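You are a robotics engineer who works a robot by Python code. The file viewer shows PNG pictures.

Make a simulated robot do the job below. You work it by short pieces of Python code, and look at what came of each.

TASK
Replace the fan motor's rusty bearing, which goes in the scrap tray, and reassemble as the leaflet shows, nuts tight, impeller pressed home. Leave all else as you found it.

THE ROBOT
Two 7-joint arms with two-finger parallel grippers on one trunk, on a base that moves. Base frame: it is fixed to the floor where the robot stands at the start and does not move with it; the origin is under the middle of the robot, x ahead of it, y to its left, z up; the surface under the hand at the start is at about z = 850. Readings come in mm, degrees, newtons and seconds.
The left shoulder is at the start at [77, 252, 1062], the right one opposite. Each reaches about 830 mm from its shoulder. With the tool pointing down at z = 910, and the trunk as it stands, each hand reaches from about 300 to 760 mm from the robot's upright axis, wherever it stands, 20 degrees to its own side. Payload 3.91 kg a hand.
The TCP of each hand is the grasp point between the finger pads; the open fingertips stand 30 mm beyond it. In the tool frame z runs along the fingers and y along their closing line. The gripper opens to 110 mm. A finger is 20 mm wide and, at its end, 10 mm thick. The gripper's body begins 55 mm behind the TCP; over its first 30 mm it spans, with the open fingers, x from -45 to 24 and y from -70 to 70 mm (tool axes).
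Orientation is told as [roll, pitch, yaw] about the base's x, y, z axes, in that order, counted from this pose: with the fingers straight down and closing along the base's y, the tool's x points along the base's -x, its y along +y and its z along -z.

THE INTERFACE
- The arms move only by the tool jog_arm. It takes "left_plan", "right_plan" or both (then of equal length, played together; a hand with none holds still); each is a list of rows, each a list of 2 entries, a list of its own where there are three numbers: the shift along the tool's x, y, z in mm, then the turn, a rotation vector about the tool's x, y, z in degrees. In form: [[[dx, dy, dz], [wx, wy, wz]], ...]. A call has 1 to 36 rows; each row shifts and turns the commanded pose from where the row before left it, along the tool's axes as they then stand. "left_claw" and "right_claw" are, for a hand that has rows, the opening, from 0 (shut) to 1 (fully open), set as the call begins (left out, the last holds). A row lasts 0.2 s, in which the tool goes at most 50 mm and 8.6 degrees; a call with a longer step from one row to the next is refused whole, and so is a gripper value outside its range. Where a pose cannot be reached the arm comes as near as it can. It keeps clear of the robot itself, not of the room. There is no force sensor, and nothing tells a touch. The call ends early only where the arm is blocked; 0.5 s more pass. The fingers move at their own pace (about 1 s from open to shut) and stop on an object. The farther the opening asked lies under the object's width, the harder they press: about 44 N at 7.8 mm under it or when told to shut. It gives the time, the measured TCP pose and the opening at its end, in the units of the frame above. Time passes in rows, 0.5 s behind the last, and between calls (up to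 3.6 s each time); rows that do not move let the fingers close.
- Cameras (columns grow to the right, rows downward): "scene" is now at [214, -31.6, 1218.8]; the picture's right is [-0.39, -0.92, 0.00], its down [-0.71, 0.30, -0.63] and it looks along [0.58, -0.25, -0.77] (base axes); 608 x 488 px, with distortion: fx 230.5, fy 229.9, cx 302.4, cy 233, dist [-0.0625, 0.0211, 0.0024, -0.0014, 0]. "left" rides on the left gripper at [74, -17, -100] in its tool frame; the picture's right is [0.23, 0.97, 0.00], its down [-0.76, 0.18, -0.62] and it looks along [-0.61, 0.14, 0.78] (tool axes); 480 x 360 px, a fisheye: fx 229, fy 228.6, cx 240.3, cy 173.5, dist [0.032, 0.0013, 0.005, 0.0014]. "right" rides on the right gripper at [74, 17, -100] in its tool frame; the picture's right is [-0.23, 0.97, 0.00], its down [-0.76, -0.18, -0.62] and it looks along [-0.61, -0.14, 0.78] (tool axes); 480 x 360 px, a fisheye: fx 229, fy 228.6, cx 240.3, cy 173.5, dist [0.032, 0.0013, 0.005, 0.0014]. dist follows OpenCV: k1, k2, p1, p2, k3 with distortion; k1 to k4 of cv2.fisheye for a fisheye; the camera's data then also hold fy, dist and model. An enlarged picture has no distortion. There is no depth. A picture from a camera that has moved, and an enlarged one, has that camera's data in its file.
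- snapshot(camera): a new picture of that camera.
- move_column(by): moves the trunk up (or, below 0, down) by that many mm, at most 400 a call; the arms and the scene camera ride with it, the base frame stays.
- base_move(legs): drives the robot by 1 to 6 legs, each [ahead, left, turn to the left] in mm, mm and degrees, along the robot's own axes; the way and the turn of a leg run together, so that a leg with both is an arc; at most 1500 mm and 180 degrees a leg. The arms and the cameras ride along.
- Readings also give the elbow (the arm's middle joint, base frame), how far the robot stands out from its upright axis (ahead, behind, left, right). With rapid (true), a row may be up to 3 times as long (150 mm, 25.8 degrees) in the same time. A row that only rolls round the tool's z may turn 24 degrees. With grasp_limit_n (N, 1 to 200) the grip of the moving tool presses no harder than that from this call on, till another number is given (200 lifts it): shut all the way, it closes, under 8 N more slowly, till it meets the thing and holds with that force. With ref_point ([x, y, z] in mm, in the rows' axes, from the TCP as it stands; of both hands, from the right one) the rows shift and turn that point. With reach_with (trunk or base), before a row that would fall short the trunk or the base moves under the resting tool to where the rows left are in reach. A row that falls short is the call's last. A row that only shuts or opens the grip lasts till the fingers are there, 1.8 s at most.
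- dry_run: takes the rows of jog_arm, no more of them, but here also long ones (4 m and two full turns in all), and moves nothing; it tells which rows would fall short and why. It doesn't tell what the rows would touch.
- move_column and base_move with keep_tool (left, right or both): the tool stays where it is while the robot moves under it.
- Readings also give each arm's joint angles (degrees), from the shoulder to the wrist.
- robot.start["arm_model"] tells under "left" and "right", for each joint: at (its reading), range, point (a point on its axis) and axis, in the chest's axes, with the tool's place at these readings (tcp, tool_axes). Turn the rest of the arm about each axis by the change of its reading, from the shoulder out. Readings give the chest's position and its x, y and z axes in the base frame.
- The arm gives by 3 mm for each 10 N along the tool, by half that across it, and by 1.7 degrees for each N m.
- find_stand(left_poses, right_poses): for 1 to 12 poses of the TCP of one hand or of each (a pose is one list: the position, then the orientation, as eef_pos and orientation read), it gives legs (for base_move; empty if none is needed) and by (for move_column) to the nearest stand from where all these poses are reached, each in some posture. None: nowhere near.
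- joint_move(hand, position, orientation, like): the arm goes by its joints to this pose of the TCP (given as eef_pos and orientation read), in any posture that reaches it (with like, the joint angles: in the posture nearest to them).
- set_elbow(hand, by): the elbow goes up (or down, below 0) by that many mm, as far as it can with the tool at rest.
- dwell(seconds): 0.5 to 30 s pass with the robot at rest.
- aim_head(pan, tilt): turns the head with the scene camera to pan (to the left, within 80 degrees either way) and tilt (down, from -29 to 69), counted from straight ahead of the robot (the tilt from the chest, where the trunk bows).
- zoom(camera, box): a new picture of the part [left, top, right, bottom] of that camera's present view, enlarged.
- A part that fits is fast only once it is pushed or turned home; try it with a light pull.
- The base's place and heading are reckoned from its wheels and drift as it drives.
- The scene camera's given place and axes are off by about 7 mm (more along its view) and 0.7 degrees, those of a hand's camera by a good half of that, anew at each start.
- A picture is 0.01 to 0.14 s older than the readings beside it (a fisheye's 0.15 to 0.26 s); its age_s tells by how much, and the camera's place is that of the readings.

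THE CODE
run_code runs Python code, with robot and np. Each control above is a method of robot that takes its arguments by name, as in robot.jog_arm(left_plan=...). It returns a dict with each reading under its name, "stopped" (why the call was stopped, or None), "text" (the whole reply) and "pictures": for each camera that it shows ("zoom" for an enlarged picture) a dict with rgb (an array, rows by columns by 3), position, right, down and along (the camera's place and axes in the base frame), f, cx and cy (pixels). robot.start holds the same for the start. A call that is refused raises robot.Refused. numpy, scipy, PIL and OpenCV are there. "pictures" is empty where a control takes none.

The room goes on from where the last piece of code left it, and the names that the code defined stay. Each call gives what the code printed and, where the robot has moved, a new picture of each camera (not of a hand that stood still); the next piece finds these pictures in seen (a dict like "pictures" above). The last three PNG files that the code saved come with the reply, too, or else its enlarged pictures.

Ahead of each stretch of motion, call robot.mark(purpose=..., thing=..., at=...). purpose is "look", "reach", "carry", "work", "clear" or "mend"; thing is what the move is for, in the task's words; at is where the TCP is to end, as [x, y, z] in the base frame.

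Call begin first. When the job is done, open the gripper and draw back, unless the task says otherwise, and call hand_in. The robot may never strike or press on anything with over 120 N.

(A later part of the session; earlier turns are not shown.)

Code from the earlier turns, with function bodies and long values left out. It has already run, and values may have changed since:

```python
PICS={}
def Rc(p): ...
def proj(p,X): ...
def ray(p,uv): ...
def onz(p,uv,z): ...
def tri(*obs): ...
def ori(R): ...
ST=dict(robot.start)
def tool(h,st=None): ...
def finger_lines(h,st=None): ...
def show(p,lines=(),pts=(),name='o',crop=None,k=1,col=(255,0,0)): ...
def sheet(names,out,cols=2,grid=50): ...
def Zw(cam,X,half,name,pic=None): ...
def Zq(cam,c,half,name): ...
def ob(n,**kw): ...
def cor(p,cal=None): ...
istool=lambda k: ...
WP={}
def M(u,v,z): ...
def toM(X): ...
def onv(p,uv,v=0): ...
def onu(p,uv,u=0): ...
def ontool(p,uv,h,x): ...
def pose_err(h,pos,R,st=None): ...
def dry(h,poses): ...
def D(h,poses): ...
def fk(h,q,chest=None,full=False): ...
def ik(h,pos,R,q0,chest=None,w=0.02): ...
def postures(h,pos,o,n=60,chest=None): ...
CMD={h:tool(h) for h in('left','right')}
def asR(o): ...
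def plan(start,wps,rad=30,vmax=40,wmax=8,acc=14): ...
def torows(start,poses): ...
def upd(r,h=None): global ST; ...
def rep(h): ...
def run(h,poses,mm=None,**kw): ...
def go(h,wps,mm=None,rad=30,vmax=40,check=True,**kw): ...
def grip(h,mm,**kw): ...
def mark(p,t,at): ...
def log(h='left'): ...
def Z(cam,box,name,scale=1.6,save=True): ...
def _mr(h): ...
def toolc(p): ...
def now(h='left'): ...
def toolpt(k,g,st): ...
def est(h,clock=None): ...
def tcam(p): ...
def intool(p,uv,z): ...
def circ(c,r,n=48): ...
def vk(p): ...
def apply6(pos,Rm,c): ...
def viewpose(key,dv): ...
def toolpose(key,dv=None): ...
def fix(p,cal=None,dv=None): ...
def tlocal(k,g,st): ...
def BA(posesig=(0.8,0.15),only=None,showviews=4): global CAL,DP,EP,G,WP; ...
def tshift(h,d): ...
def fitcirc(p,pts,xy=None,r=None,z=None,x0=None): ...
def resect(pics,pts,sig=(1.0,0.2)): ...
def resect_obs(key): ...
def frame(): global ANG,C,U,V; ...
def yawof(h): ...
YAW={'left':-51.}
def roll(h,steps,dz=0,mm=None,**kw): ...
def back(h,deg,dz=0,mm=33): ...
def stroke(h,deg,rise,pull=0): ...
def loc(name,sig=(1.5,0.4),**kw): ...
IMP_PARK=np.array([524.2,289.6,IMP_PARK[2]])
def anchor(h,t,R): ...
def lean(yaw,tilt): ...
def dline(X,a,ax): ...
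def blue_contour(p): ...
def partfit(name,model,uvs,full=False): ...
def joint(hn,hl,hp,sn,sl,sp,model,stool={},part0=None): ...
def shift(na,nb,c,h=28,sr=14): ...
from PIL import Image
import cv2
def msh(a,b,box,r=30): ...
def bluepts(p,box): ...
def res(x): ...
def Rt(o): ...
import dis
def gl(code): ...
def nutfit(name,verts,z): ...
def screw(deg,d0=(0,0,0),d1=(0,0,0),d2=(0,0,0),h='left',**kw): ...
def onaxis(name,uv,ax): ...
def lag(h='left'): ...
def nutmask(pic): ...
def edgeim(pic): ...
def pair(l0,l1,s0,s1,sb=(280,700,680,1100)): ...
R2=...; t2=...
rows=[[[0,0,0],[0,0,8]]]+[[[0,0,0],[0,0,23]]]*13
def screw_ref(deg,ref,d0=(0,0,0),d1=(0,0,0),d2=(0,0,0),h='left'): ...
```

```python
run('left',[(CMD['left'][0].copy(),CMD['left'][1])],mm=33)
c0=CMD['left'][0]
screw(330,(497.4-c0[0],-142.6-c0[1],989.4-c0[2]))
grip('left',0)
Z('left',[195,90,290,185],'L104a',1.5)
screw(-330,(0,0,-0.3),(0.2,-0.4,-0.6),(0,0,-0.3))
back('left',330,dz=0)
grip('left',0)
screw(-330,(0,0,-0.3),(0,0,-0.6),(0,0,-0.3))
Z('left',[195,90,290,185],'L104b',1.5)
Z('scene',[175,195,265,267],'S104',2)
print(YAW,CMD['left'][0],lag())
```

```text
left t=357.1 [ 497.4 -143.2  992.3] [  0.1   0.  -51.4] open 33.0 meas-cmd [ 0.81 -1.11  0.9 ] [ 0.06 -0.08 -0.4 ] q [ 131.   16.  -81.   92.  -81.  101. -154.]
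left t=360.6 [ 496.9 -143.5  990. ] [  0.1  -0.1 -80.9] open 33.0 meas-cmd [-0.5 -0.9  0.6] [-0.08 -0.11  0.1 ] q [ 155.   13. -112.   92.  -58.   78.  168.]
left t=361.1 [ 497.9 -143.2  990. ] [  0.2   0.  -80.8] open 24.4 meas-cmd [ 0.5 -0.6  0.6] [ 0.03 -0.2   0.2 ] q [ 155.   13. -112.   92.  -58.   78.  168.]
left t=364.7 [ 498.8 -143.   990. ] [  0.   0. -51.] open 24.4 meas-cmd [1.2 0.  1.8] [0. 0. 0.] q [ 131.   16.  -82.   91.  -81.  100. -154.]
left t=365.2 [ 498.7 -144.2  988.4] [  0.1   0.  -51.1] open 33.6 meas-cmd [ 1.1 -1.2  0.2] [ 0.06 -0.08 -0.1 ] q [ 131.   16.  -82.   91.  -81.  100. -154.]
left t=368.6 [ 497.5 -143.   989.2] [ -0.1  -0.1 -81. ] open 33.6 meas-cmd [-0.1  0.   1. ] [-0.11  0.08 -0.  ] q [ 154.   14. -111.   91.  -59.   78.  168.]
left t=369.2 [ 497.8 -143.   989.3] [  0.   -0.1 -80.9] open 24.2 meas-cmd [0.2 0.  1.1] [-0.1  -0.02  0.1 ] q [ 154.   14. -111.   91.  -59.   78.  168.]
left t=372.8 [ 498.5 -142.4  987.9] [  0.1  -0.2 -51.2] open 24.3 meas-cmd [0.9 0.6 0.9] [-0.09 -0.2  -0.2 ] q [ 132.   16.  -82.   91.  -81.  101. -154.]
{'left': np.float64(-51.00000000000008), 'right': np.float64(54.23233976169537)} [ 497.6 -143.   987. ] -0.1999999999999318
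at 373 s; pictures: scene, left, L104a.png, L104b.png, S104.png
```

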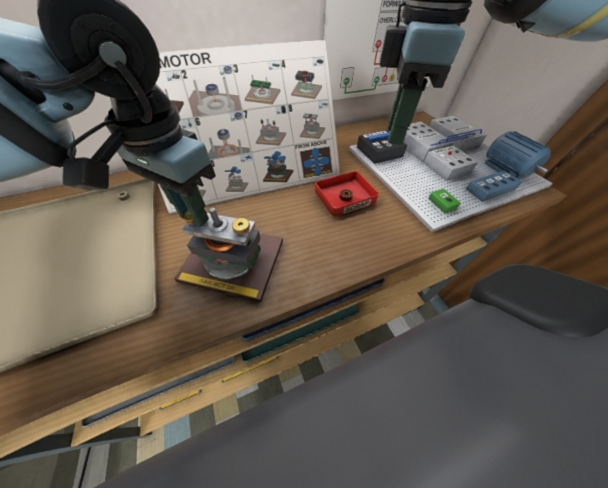

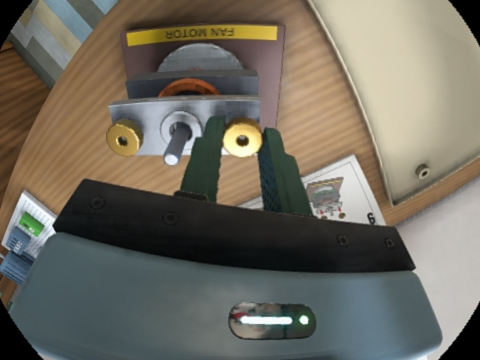

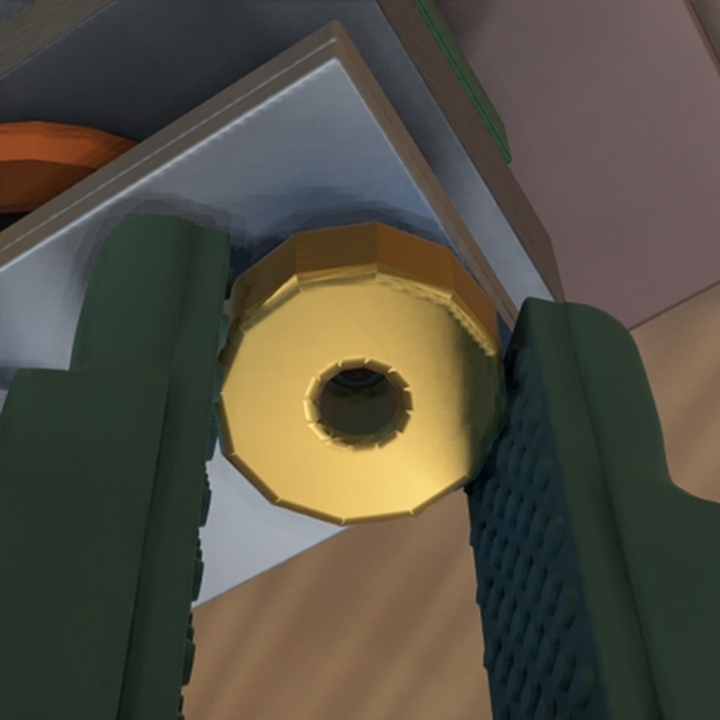

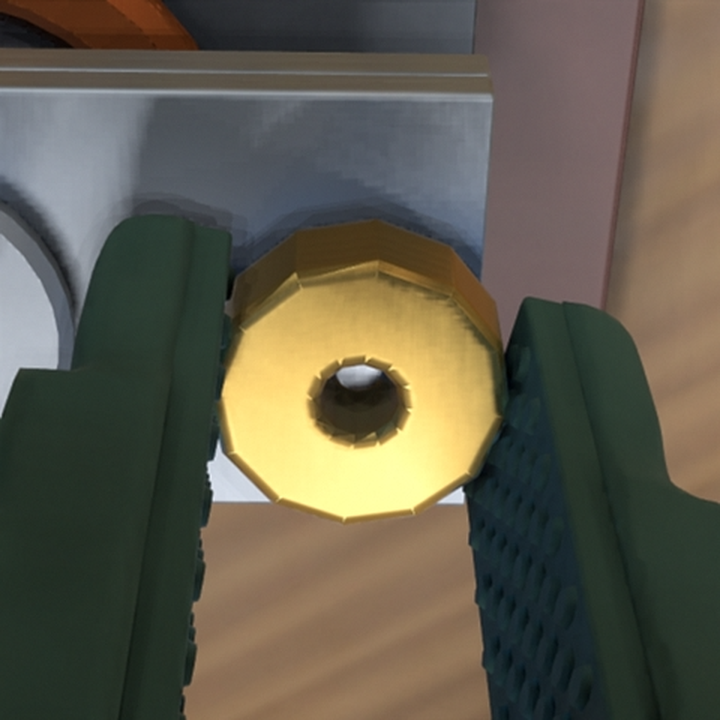

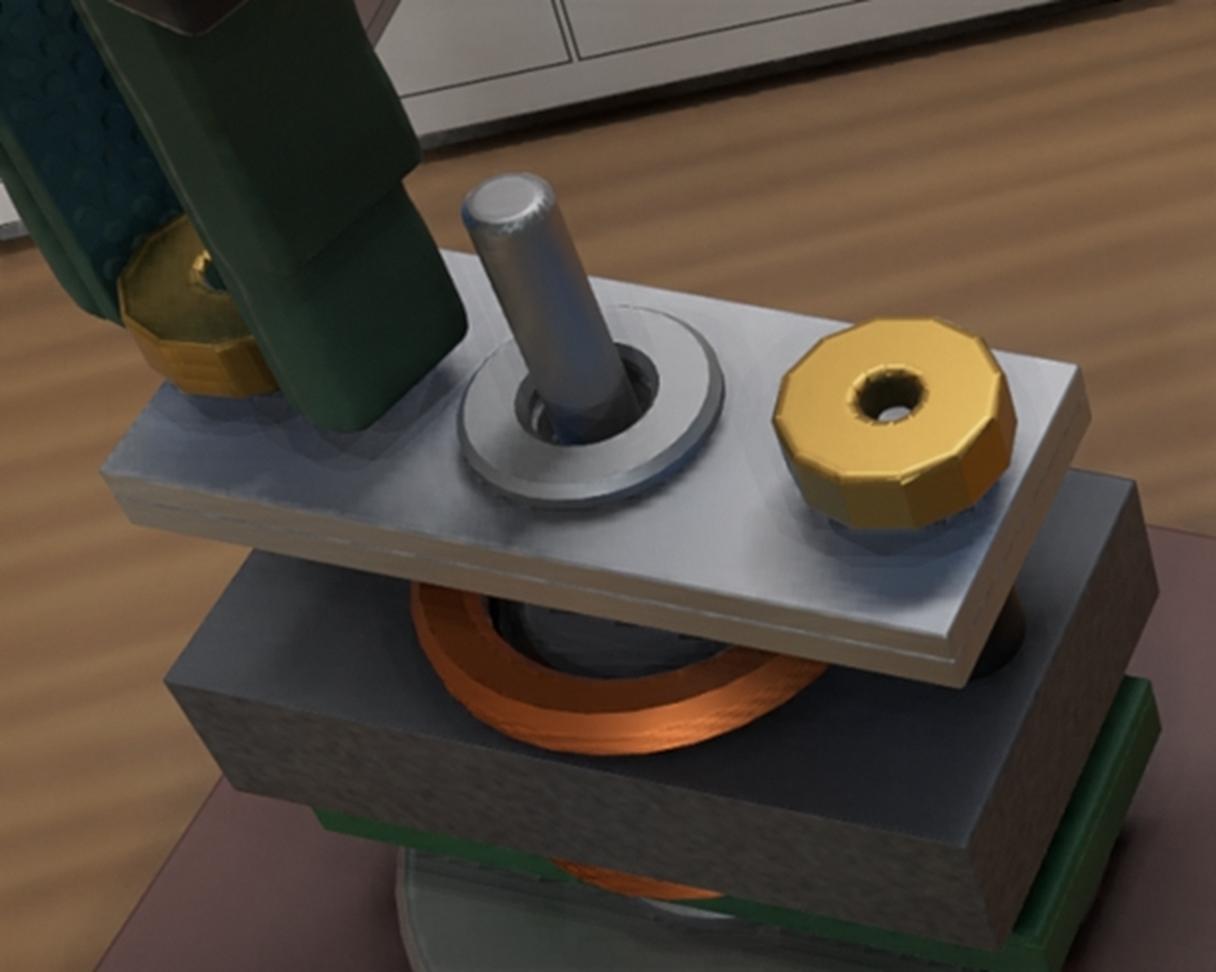

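```python
back('left',330,dz=0)
grip('left',0)
screw(-330,(0,0,-0.3),(0,0,-0.5),(0,0,-0.2))
print('lag',round(lag(),2),ST['left_opening'])
Z('left',[195,90,290,185],'L105a',1.5)
if lag()<0.3:
    back('left',270,dz=0)
    grip('left',0)
    roll('left',[-12]+[-22]*7+[-14])
    print('lag',round(lag(),2),ST['left_opening'],YAW['left'])
    Z('left',[195,90,290,185],'L105',1.5)
    Z('scene',[175,195,265,267],'S105',2)
```

```text
left t=373.3 [ 498.4 -144.   987.4] [  0.1  -0.2 -51.3] open 33.4 meas-cmd [ 0.8 -1.   0.4] [-0.09 -0.2  -0.3 ] q [ 132.   16.  -82.   92.  -81.  100. -154.]
left t=376.7 [ 498.3 -143.5  987.9] [  0.3  -0.1 -81.1] open 33.4 meas-cmd [ 0.7 -0.5  0.9] [-0.05 -0.31 -0.1 ] q [ 153.   14. -110.   92.  -60.   79.  168.]
left t=377.3 [ 497.9 -144.   987.7] [  0.3  -0.1 -81. ] open 22.9 meas-cmd [ 0.3 -1.   0.7] [-0.05 -0.31  0.  ] q [ 153.   14. -110.   92.  -60.   79.  168.]
left t=380.9 [ 498.8 -144.5  987.3] [ -0.1  -0.2 -51.5] open 22.9 meas-cmd [ 1.2 -1.5  1.3] [-0.22 -0.05 -0.5 ] q [ 130.   16.  -81.   92.  -82.  101. -155.]
lag -0.5 22.9
left t=381.4 [ 499.5 -141.4  986.3] [  0.2  -0.2 -51.5] open 32.6 meas-cmd [1.9 1.6 0.3] [-0.03 -0.28 -0.5 ] q [ 130.   16.  -81.   92.  -82.  101. -155.]
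left t=384.3 [ 499.8 -144.7  986.3] [   0.     0.  -141.1] open 33.0 meas-cmd [ 2.2 -1.7  0.3] [ 0.   0.  -0.1] q [ 148.   15. -103.   91.  -66.   84.  111.]
left t=384.8 [ 496.6 -143.2  986.3] [  -0.2    0.  -141.1] open 22.9 meas-cmd [-1.  -0.2  0.3] [ 0.16  0.13 -0.1 ] q [ 148.   15. -103.   92.  -66.   85.  111.]
left t=387.1 [ 498.1 -142.4  986.3] [ 0.2 -0.1 39.8] open 23.7 meas-cmd [0.5 0.6 0.3] [0.22 0.05 0.8 ] q [134.  16. -86.  92. -78.  97. -64.]
lag 0.8 23.7 38.999999999999886
at 387 s; pictures: scene, left, L105a.png, L105.png, S105.png
```

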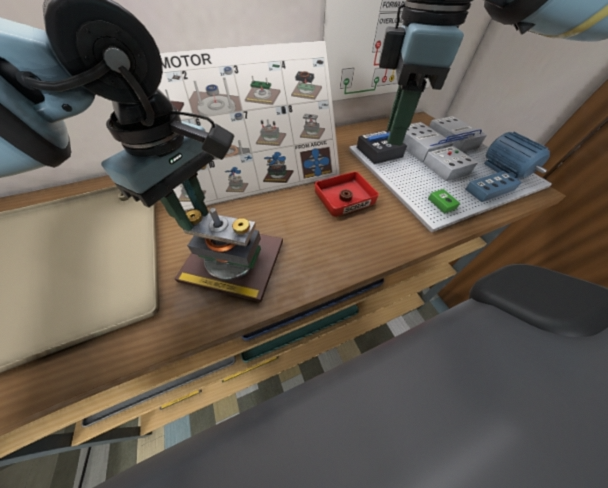

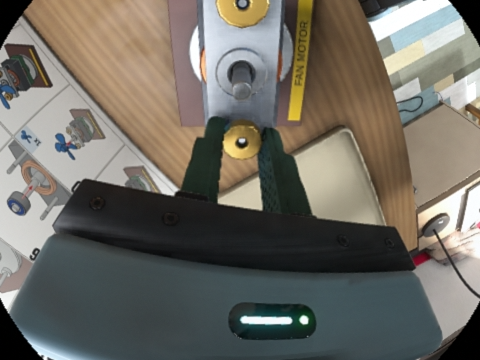

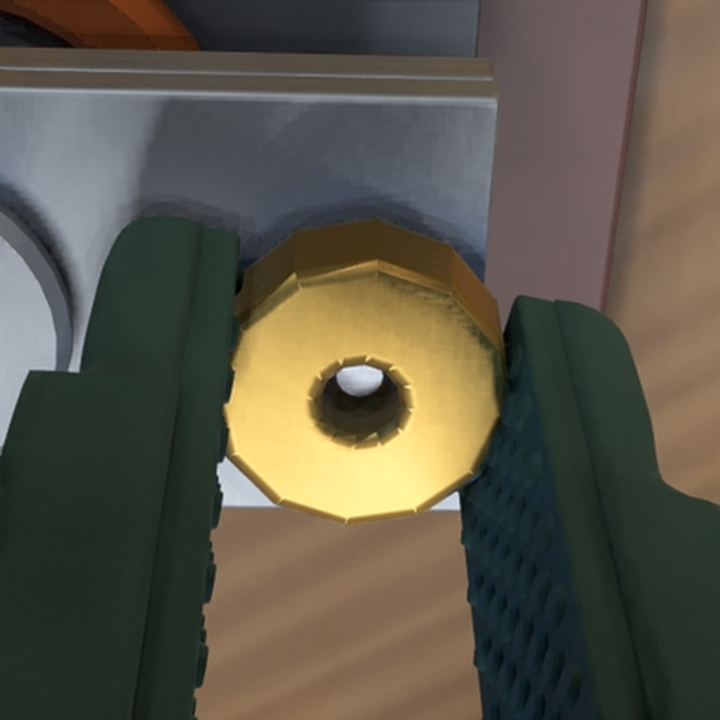

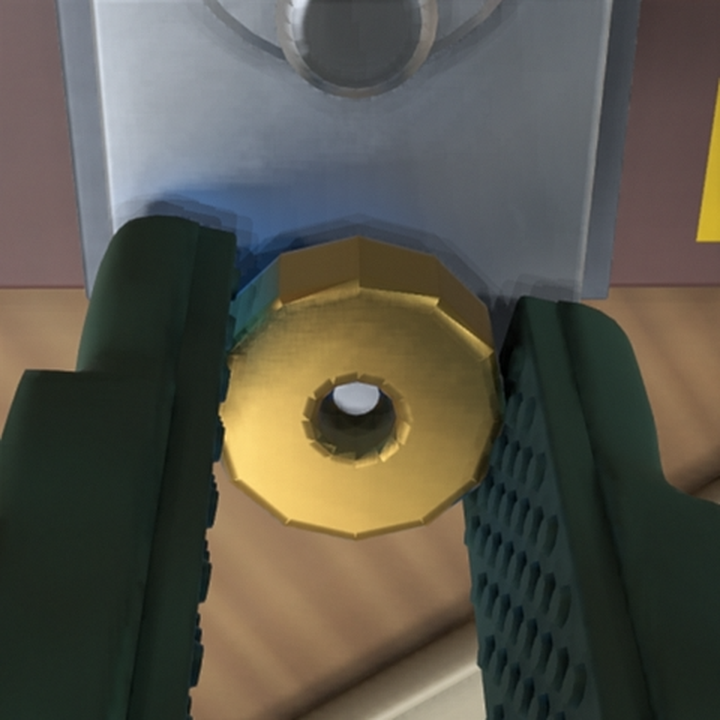

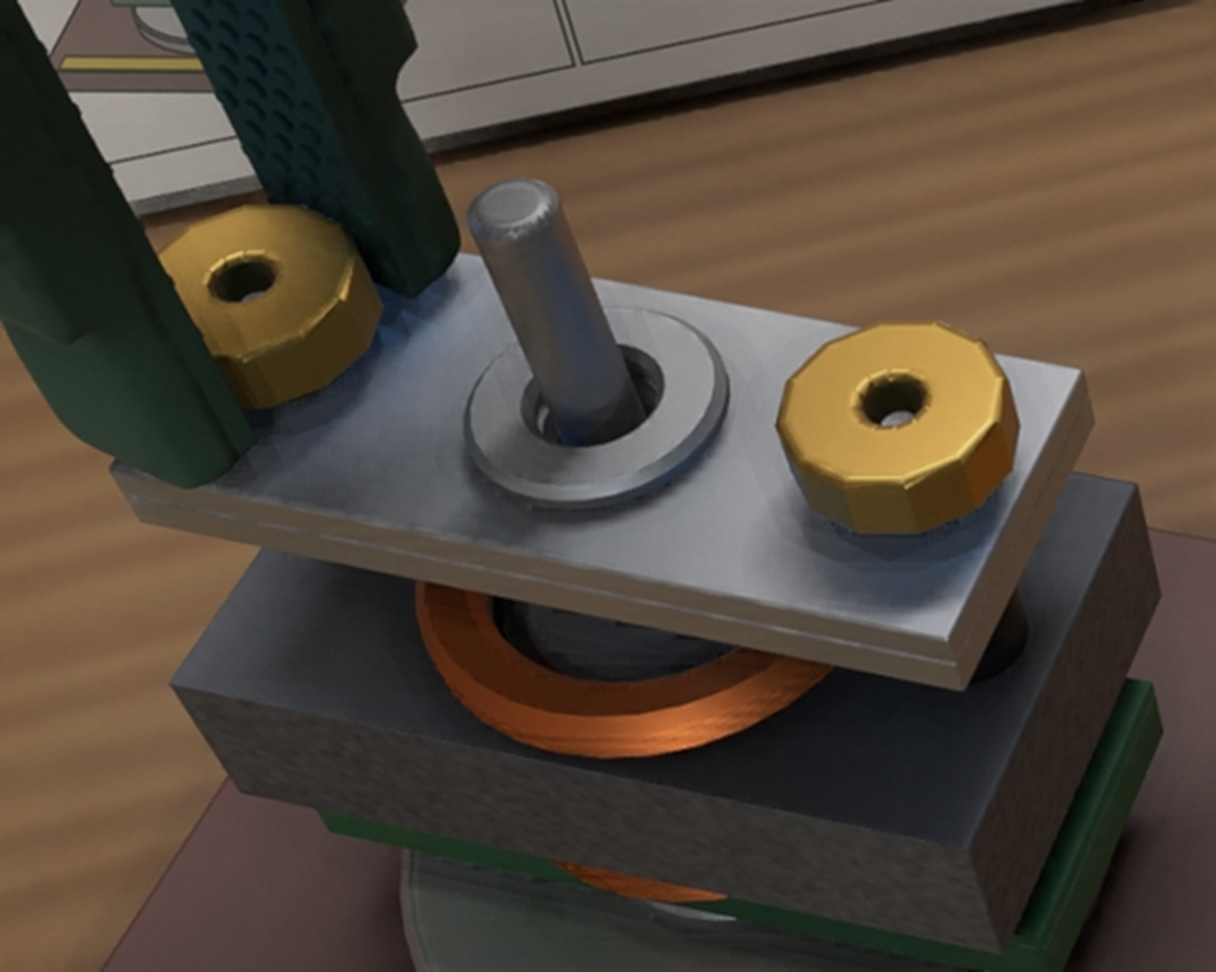

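```python
roll('left',[-7,-8])
print('lag',round(lag(),2),ST['left_opening'],YAW['left'],ST['stopped'])
Z('left',[195,90,290,185],'L106',1.5,save=False)
Z('scene',[175,195,265,267],'S106',2,save=False)
pair('L105','L106','S105','S106',(130,550,50,470))
```

```text
left t=387.8 [ 497.4 -143.5  986.1] [ 0.2  0.  23.9] open 25.0 meas-cmd [-0.2 -0.5  0.1] [ 0.18  0.08 -0.1 ] q [135.  16. -86.  92. -78.  98. -80.]
lag -0.1 25.0 23.999999999999886 None
at 388 s; pictures: scene, left, cmp.png
```

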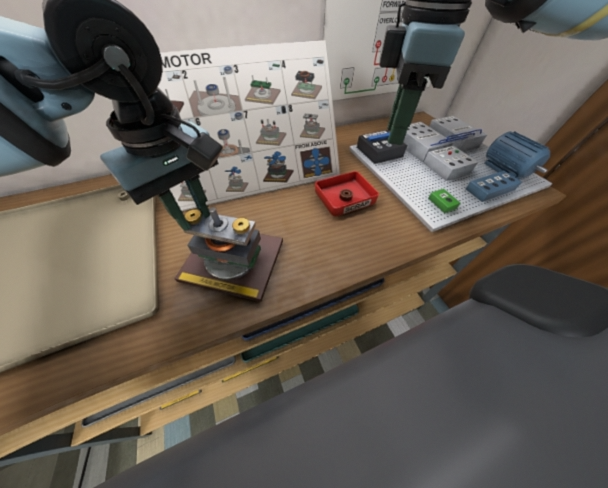

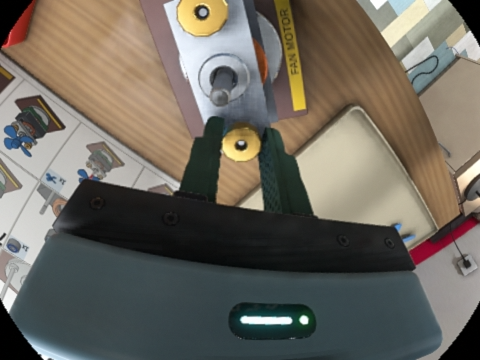

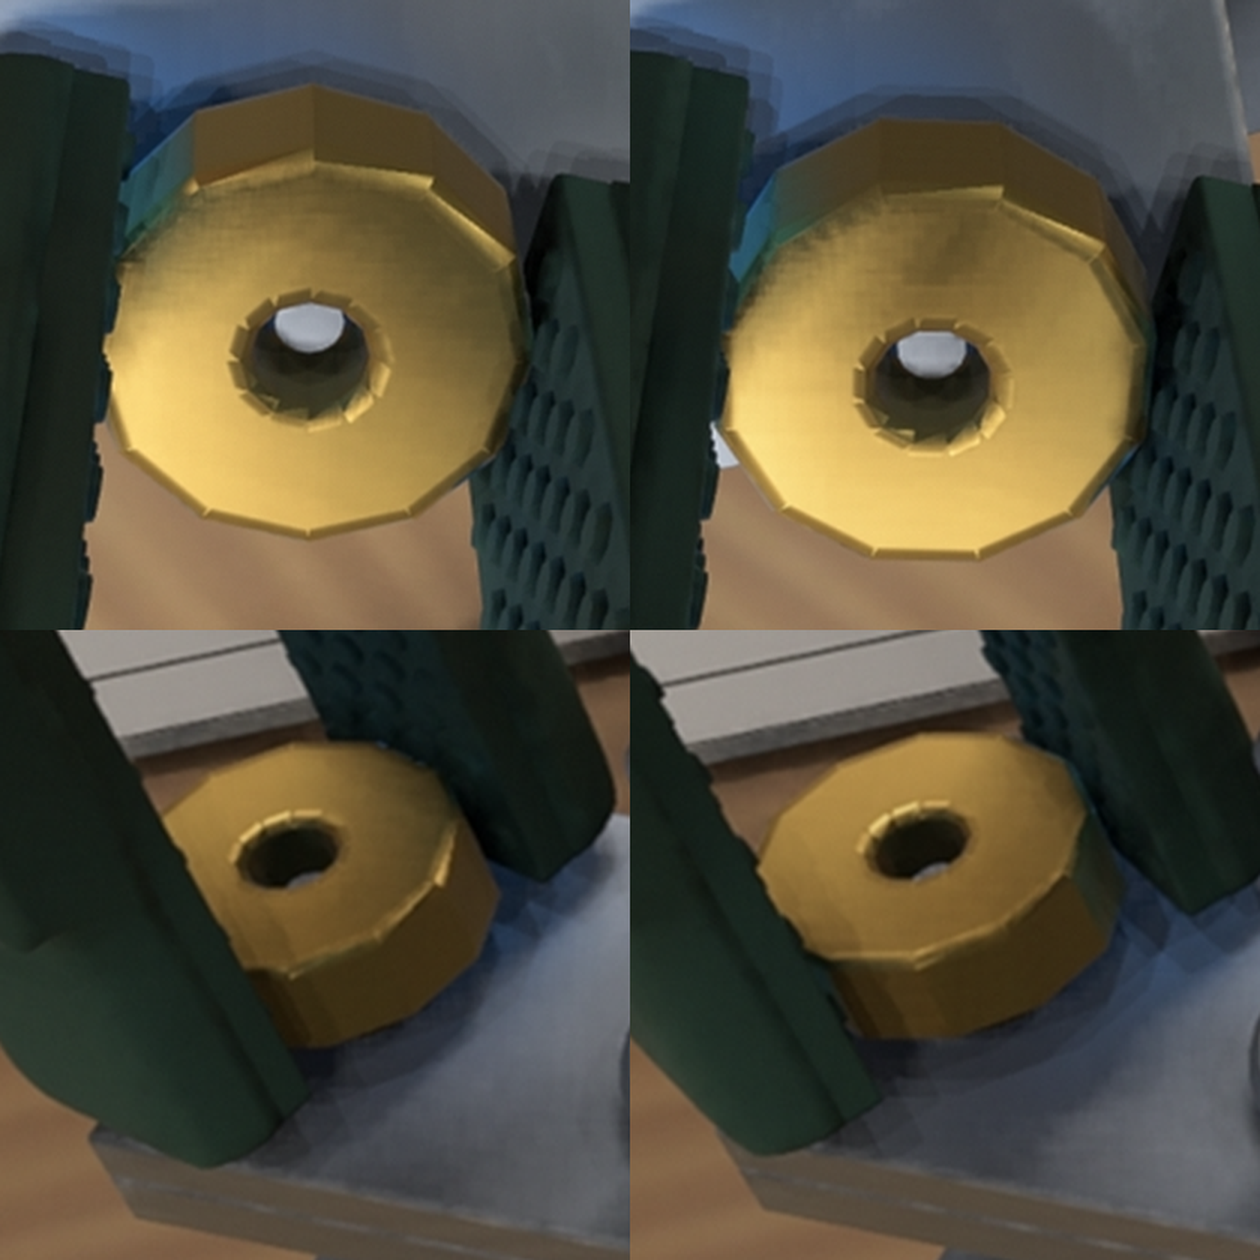

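```python
roll('left',[-9,-8,-7])
print('lag',round(lag(),2),ST['left_opening'],YAW['left'],ST['stopped'])
Z('left',[195,90,290,185],'L107',1.5,save=False)
Z('scene',[175,195,265,267],'S107',2,save=False)
pair('L106','L107','S106','S107',(130,550,50,470))
```

```text
left t=388.7 [ 498.9 -143.   986.5] [0.4 0.2 0.2] open 23.0 meas-cmd [1.3 0.  0.5] [0.4 0.2 0.2] q [ 133.   16.  -84.   91.  -79.   99. -103.]
lag 0.2 23.0 -1.1368683772161603e-13 None
at 389 s; pictures: scene, left, cmp.png
```

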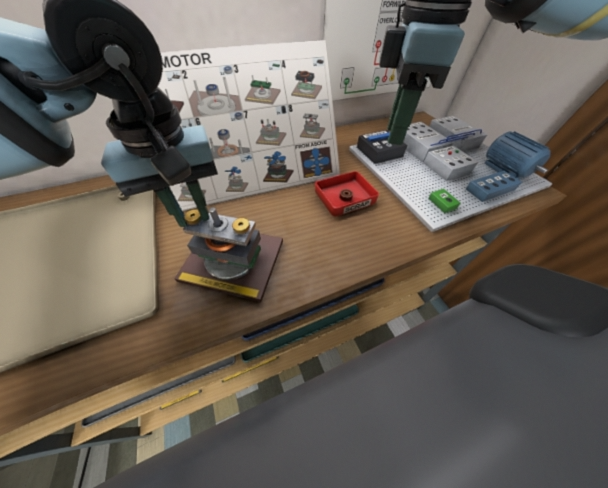

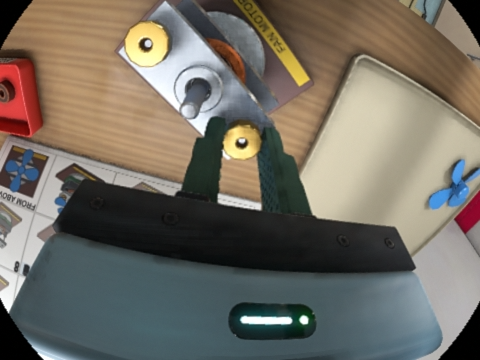

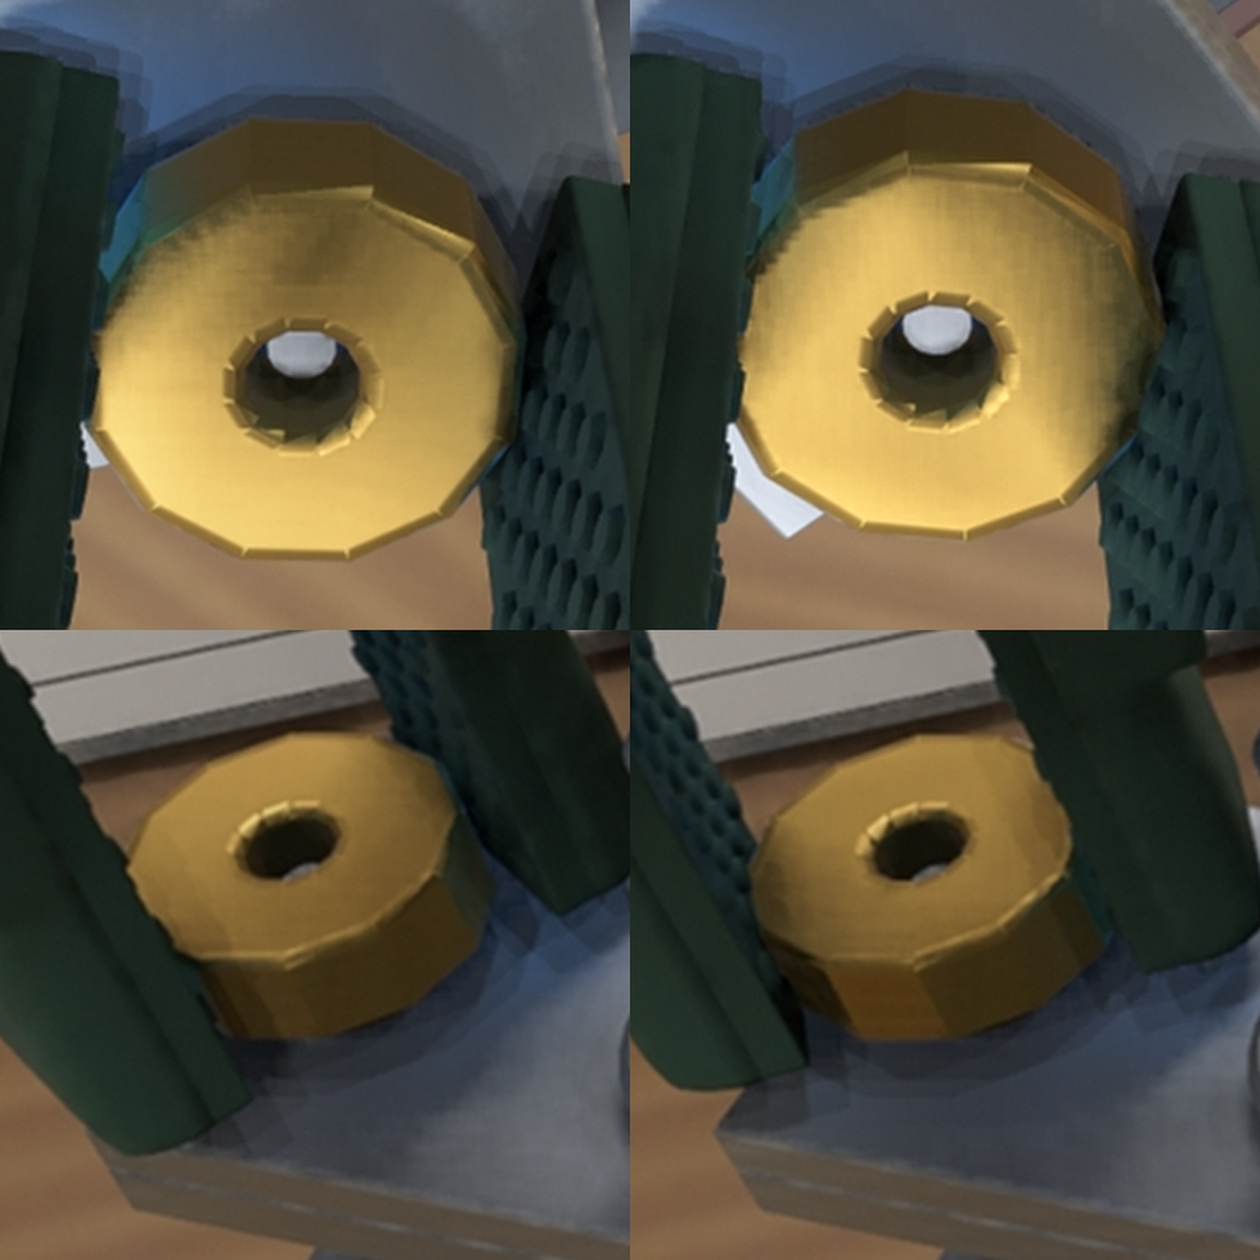

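```python
pp=CMD['left'][0].copy()
mark("clear","nut",[pp[0],pp[1],1020])
grip('left',34)
print(IMP_PARK)
mark("reach","impeller",list(IMP_PARK))
go('left',[(np.array([pp[0],pp[1],1022.]),3,20),(np.array([505,20,1022.]),30),(np.array([IMP_PARK[0],IMP_PARK[1],985.]),ANG),(np.array([IMP_PARK[0],IMP_PARK[1],928.]),ANG,20)],rad=22);YAW['left']=ANG
Z('left',[150,20,340,210],'L108',2)
Z('scene',[175,195,265,267],'S108',2)
for k in ('L5','L6','L7','L8','L9','S3','S4'):
    if k in PICS:
        st=PICS[k]['st'];print(k,PICS[k]['rgb'].shape,st.get('clock'),st.get('left_eef_pos'),st.get('left_orientation'),st.get('left_opening'))
```

```text
left t=389.2 [ 497.7 -144.6  986.8] [ 0.   0.  -0.5] open 33.9 meas-cmd [ 0.1 -1.6  0.8] [ 0.   0.  -0.5] q [ 133.   16.  -84.   91.  -79.   99. -104.]
[524.2 289.6 899.2]
left t=393.0 [526.6 289.5 928.3] [ 0.1  0.3 54.1] open 33.9 meas-cmd [ 2.4 -0.1  0.3] [-0.18  0.26 -0.13] q [ 130.   67.  -90.   88.  -87.   97. -104.]
L5 (960, 960, 3) 6.3 [474.5, -175.4, 1019.9] [0.0, 0.0, 54.4] 28.6
L6 (960, 960, 3) 7.5 [473.8, -177.7, 1029.7] [0.0, 0.1, 54.4] 28.6
L7 (960, 960, 3) 12.2 [524.2, 289.2, 899.2] [-0.1, 0.1, 54.4] 28.6
L8 (960, 960, 3) 12.7 [524.2, 290.0, 898.0] [-0.1, 0.1, 54.4] 36.4
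L9 (960, 960, 3) 17.2 [498.9, -143.9, 1012.3] [0.1, 0.2, -50.6] 36.4
S3 (778, 973, 3) 4.7 [474.3, -174.9, 1079.4] [0.0, 0.2, 54.4] 51.7
S4 (778, 973, 3) 5.8 [473.5, -173.2, 1019.6] [0.0, 0.1, 54.4] 51.7
at 393 s; pictures: scene, left, L108.png, S108.png
```

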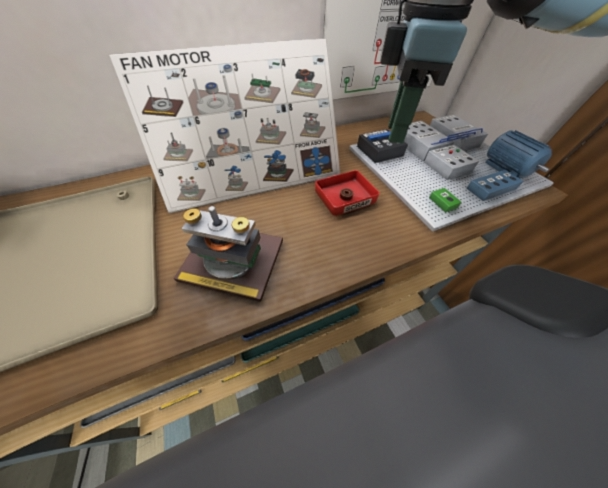

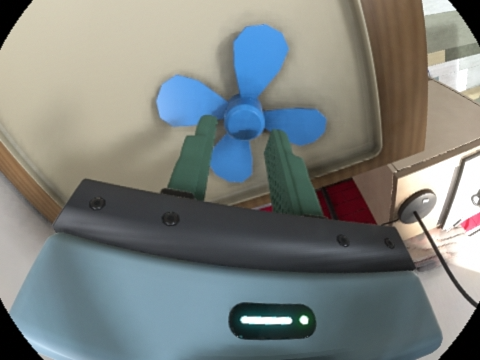

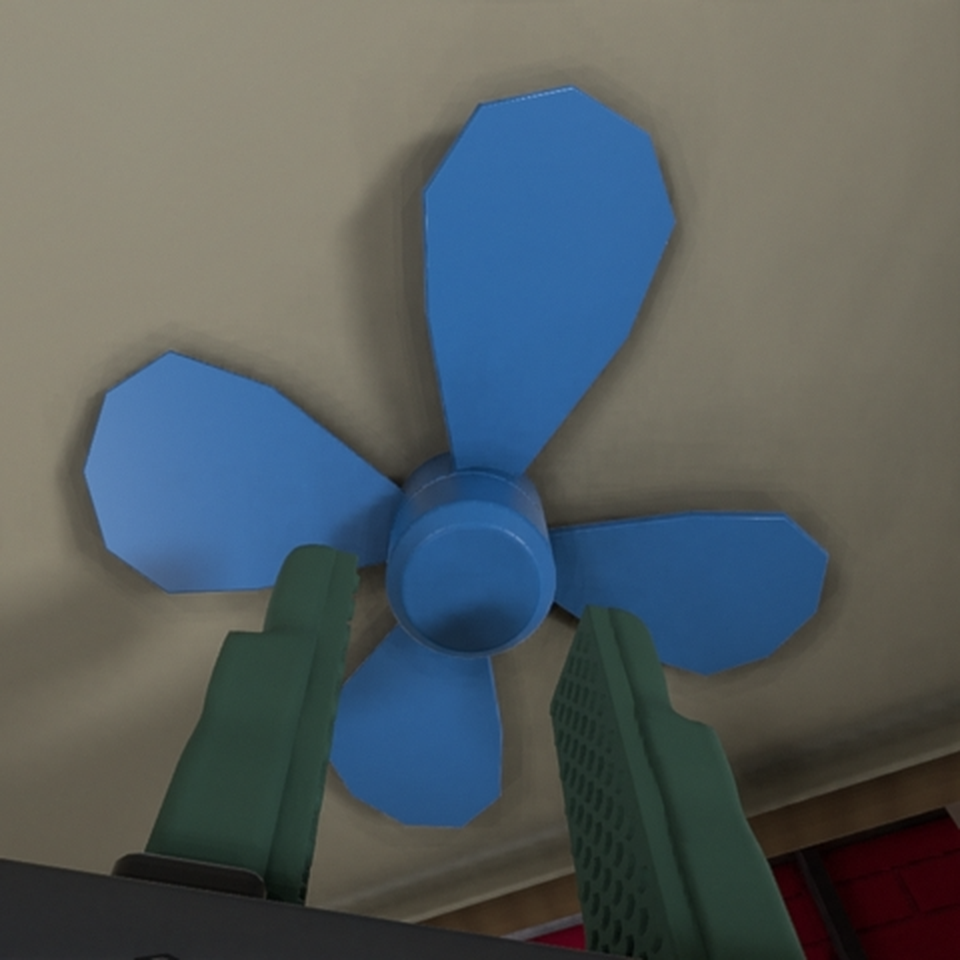

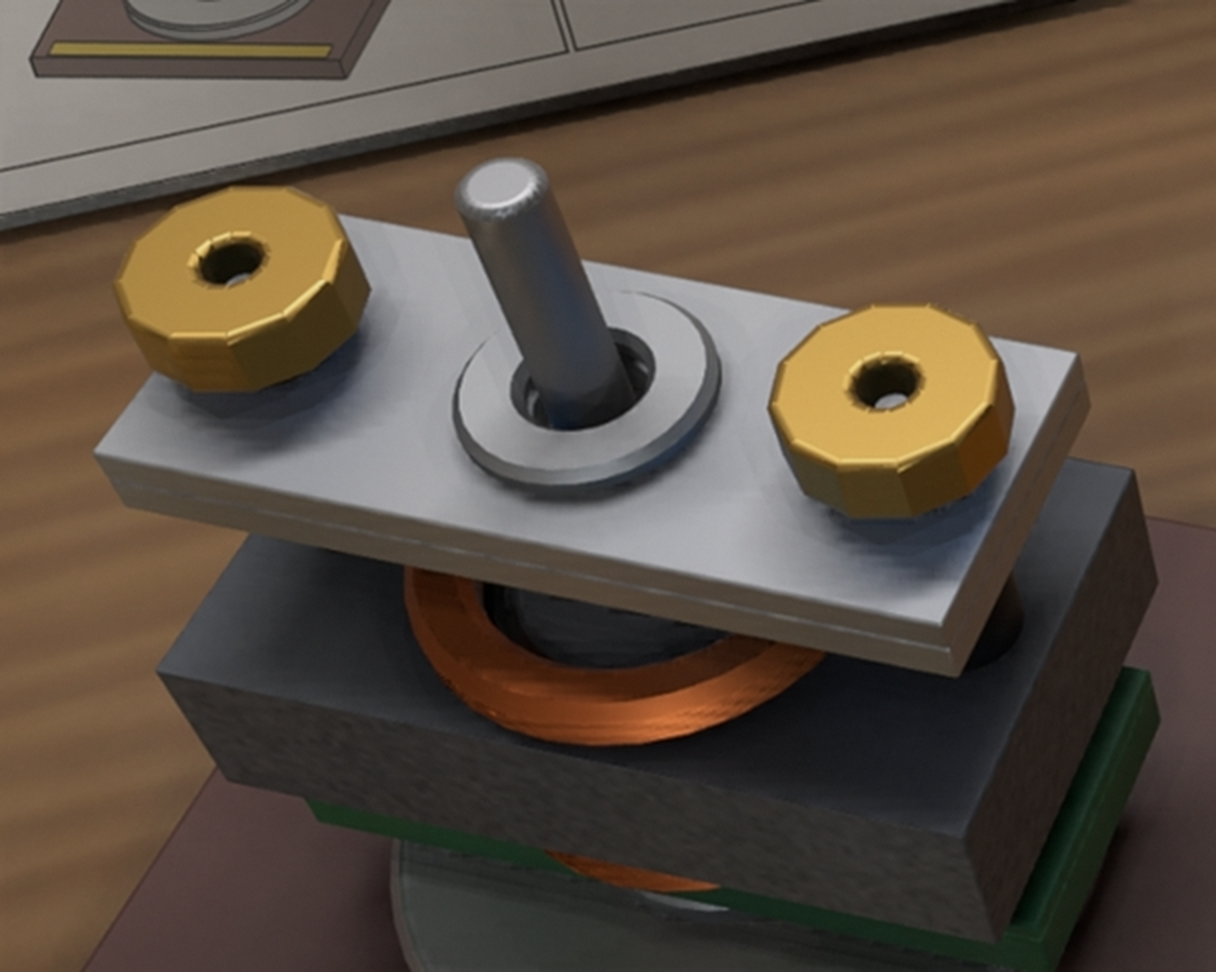

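```python
ims=[cv2.resize(PICS[k]['rgb'],(720,720),interpolation=cv2.INTER_AREA) for k in ('L5','L6','L7','L8')]
Image.fromarray(np.vstack([np.hstack(ims[:2]),np.hstack(ims[2:])])).save('cmp.png')
Image.fromarray(np.hstack([PICS['S3']['rgb'],PICS['S4']['rgb']])).save('cmp2.png')
for z in (44,45,46): print(z,intool(PICS['L108'],(471,588),z))
```

```text
44 [ 1.68  1.67 44.  ]
45 [ 1.21  1.8  45.  ]
46 [ 0.74  1.94 46.  ]
at 393 s; pictures: cmp.png, cmp2.png
```

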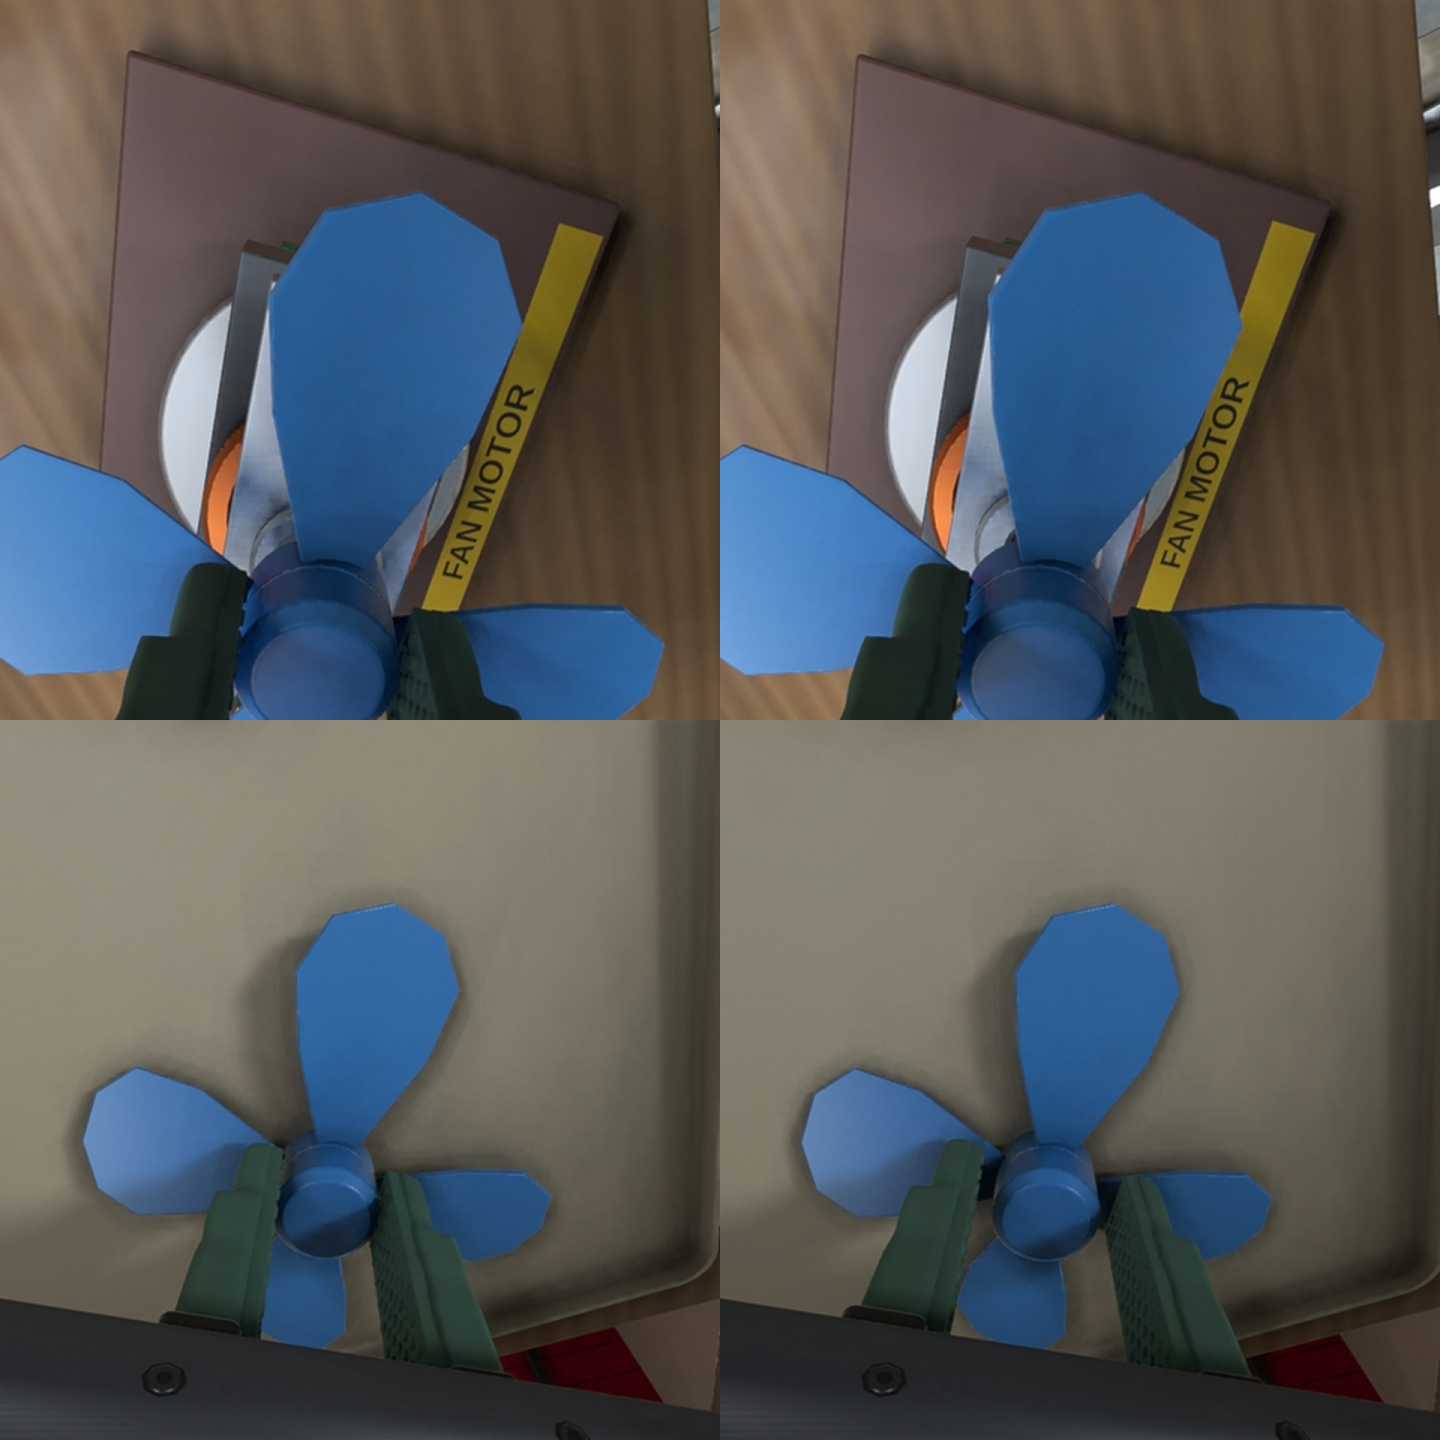

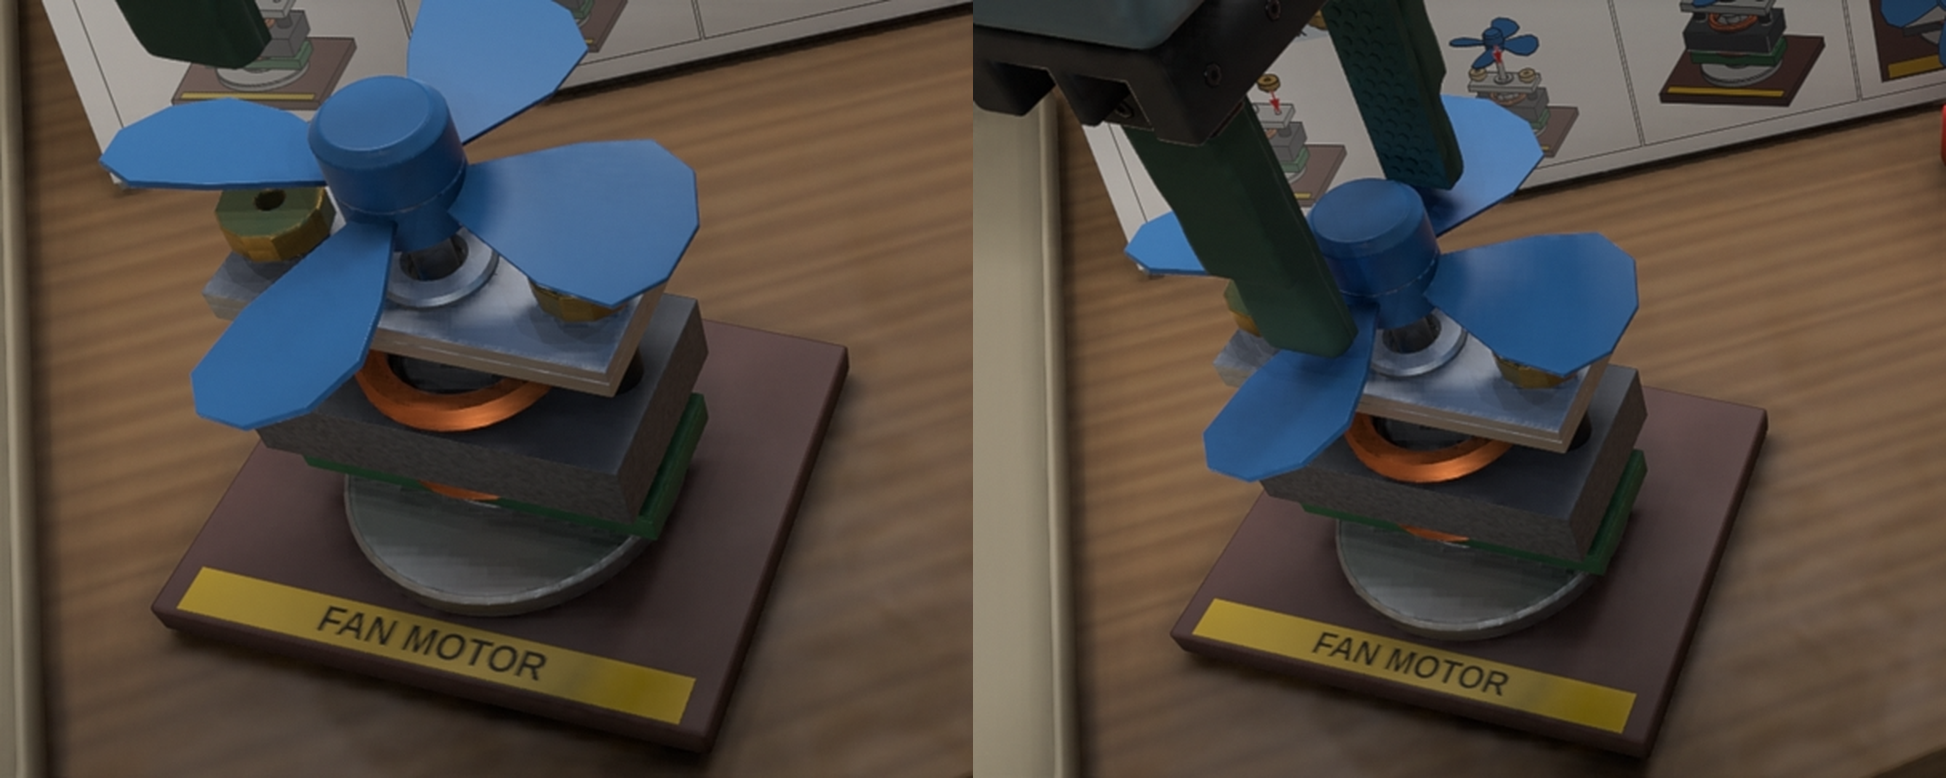

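```python
pp=CMD['left'][0]+CMD['left'][1]@np.array([1.2,1.8,0]);pp[2]=898.7
go('left',[(pp+np.array([0,0,16]),ANG,7),(pp,ANG,8)],mm=42,rad=2)
grip('left',0)
Z('left',[150,20,340,210],'L109',2)
```

```text
left t=394.4 [525.  289.1 898.7] [ 0.2  0.3 54.1] open 42.1 meas-cmd [ 2.96 -0.58  0.  ] [-0.13  0.34 -0.13] q [ 127.   68.  -90.   90.  -88.   94. -104.]
left t=394.9 [524.9 289.1 898.8] [ 0.1  0.3 54.1] open 28.4 meas-cmd [ 2.86 -0.58  0.1 ] [-0.18  0.26 -0.13] q [ 127.   68.  -90.   90.  -88.   94. -104.]
at 395 s; pictures: scene, left, L109.png
```

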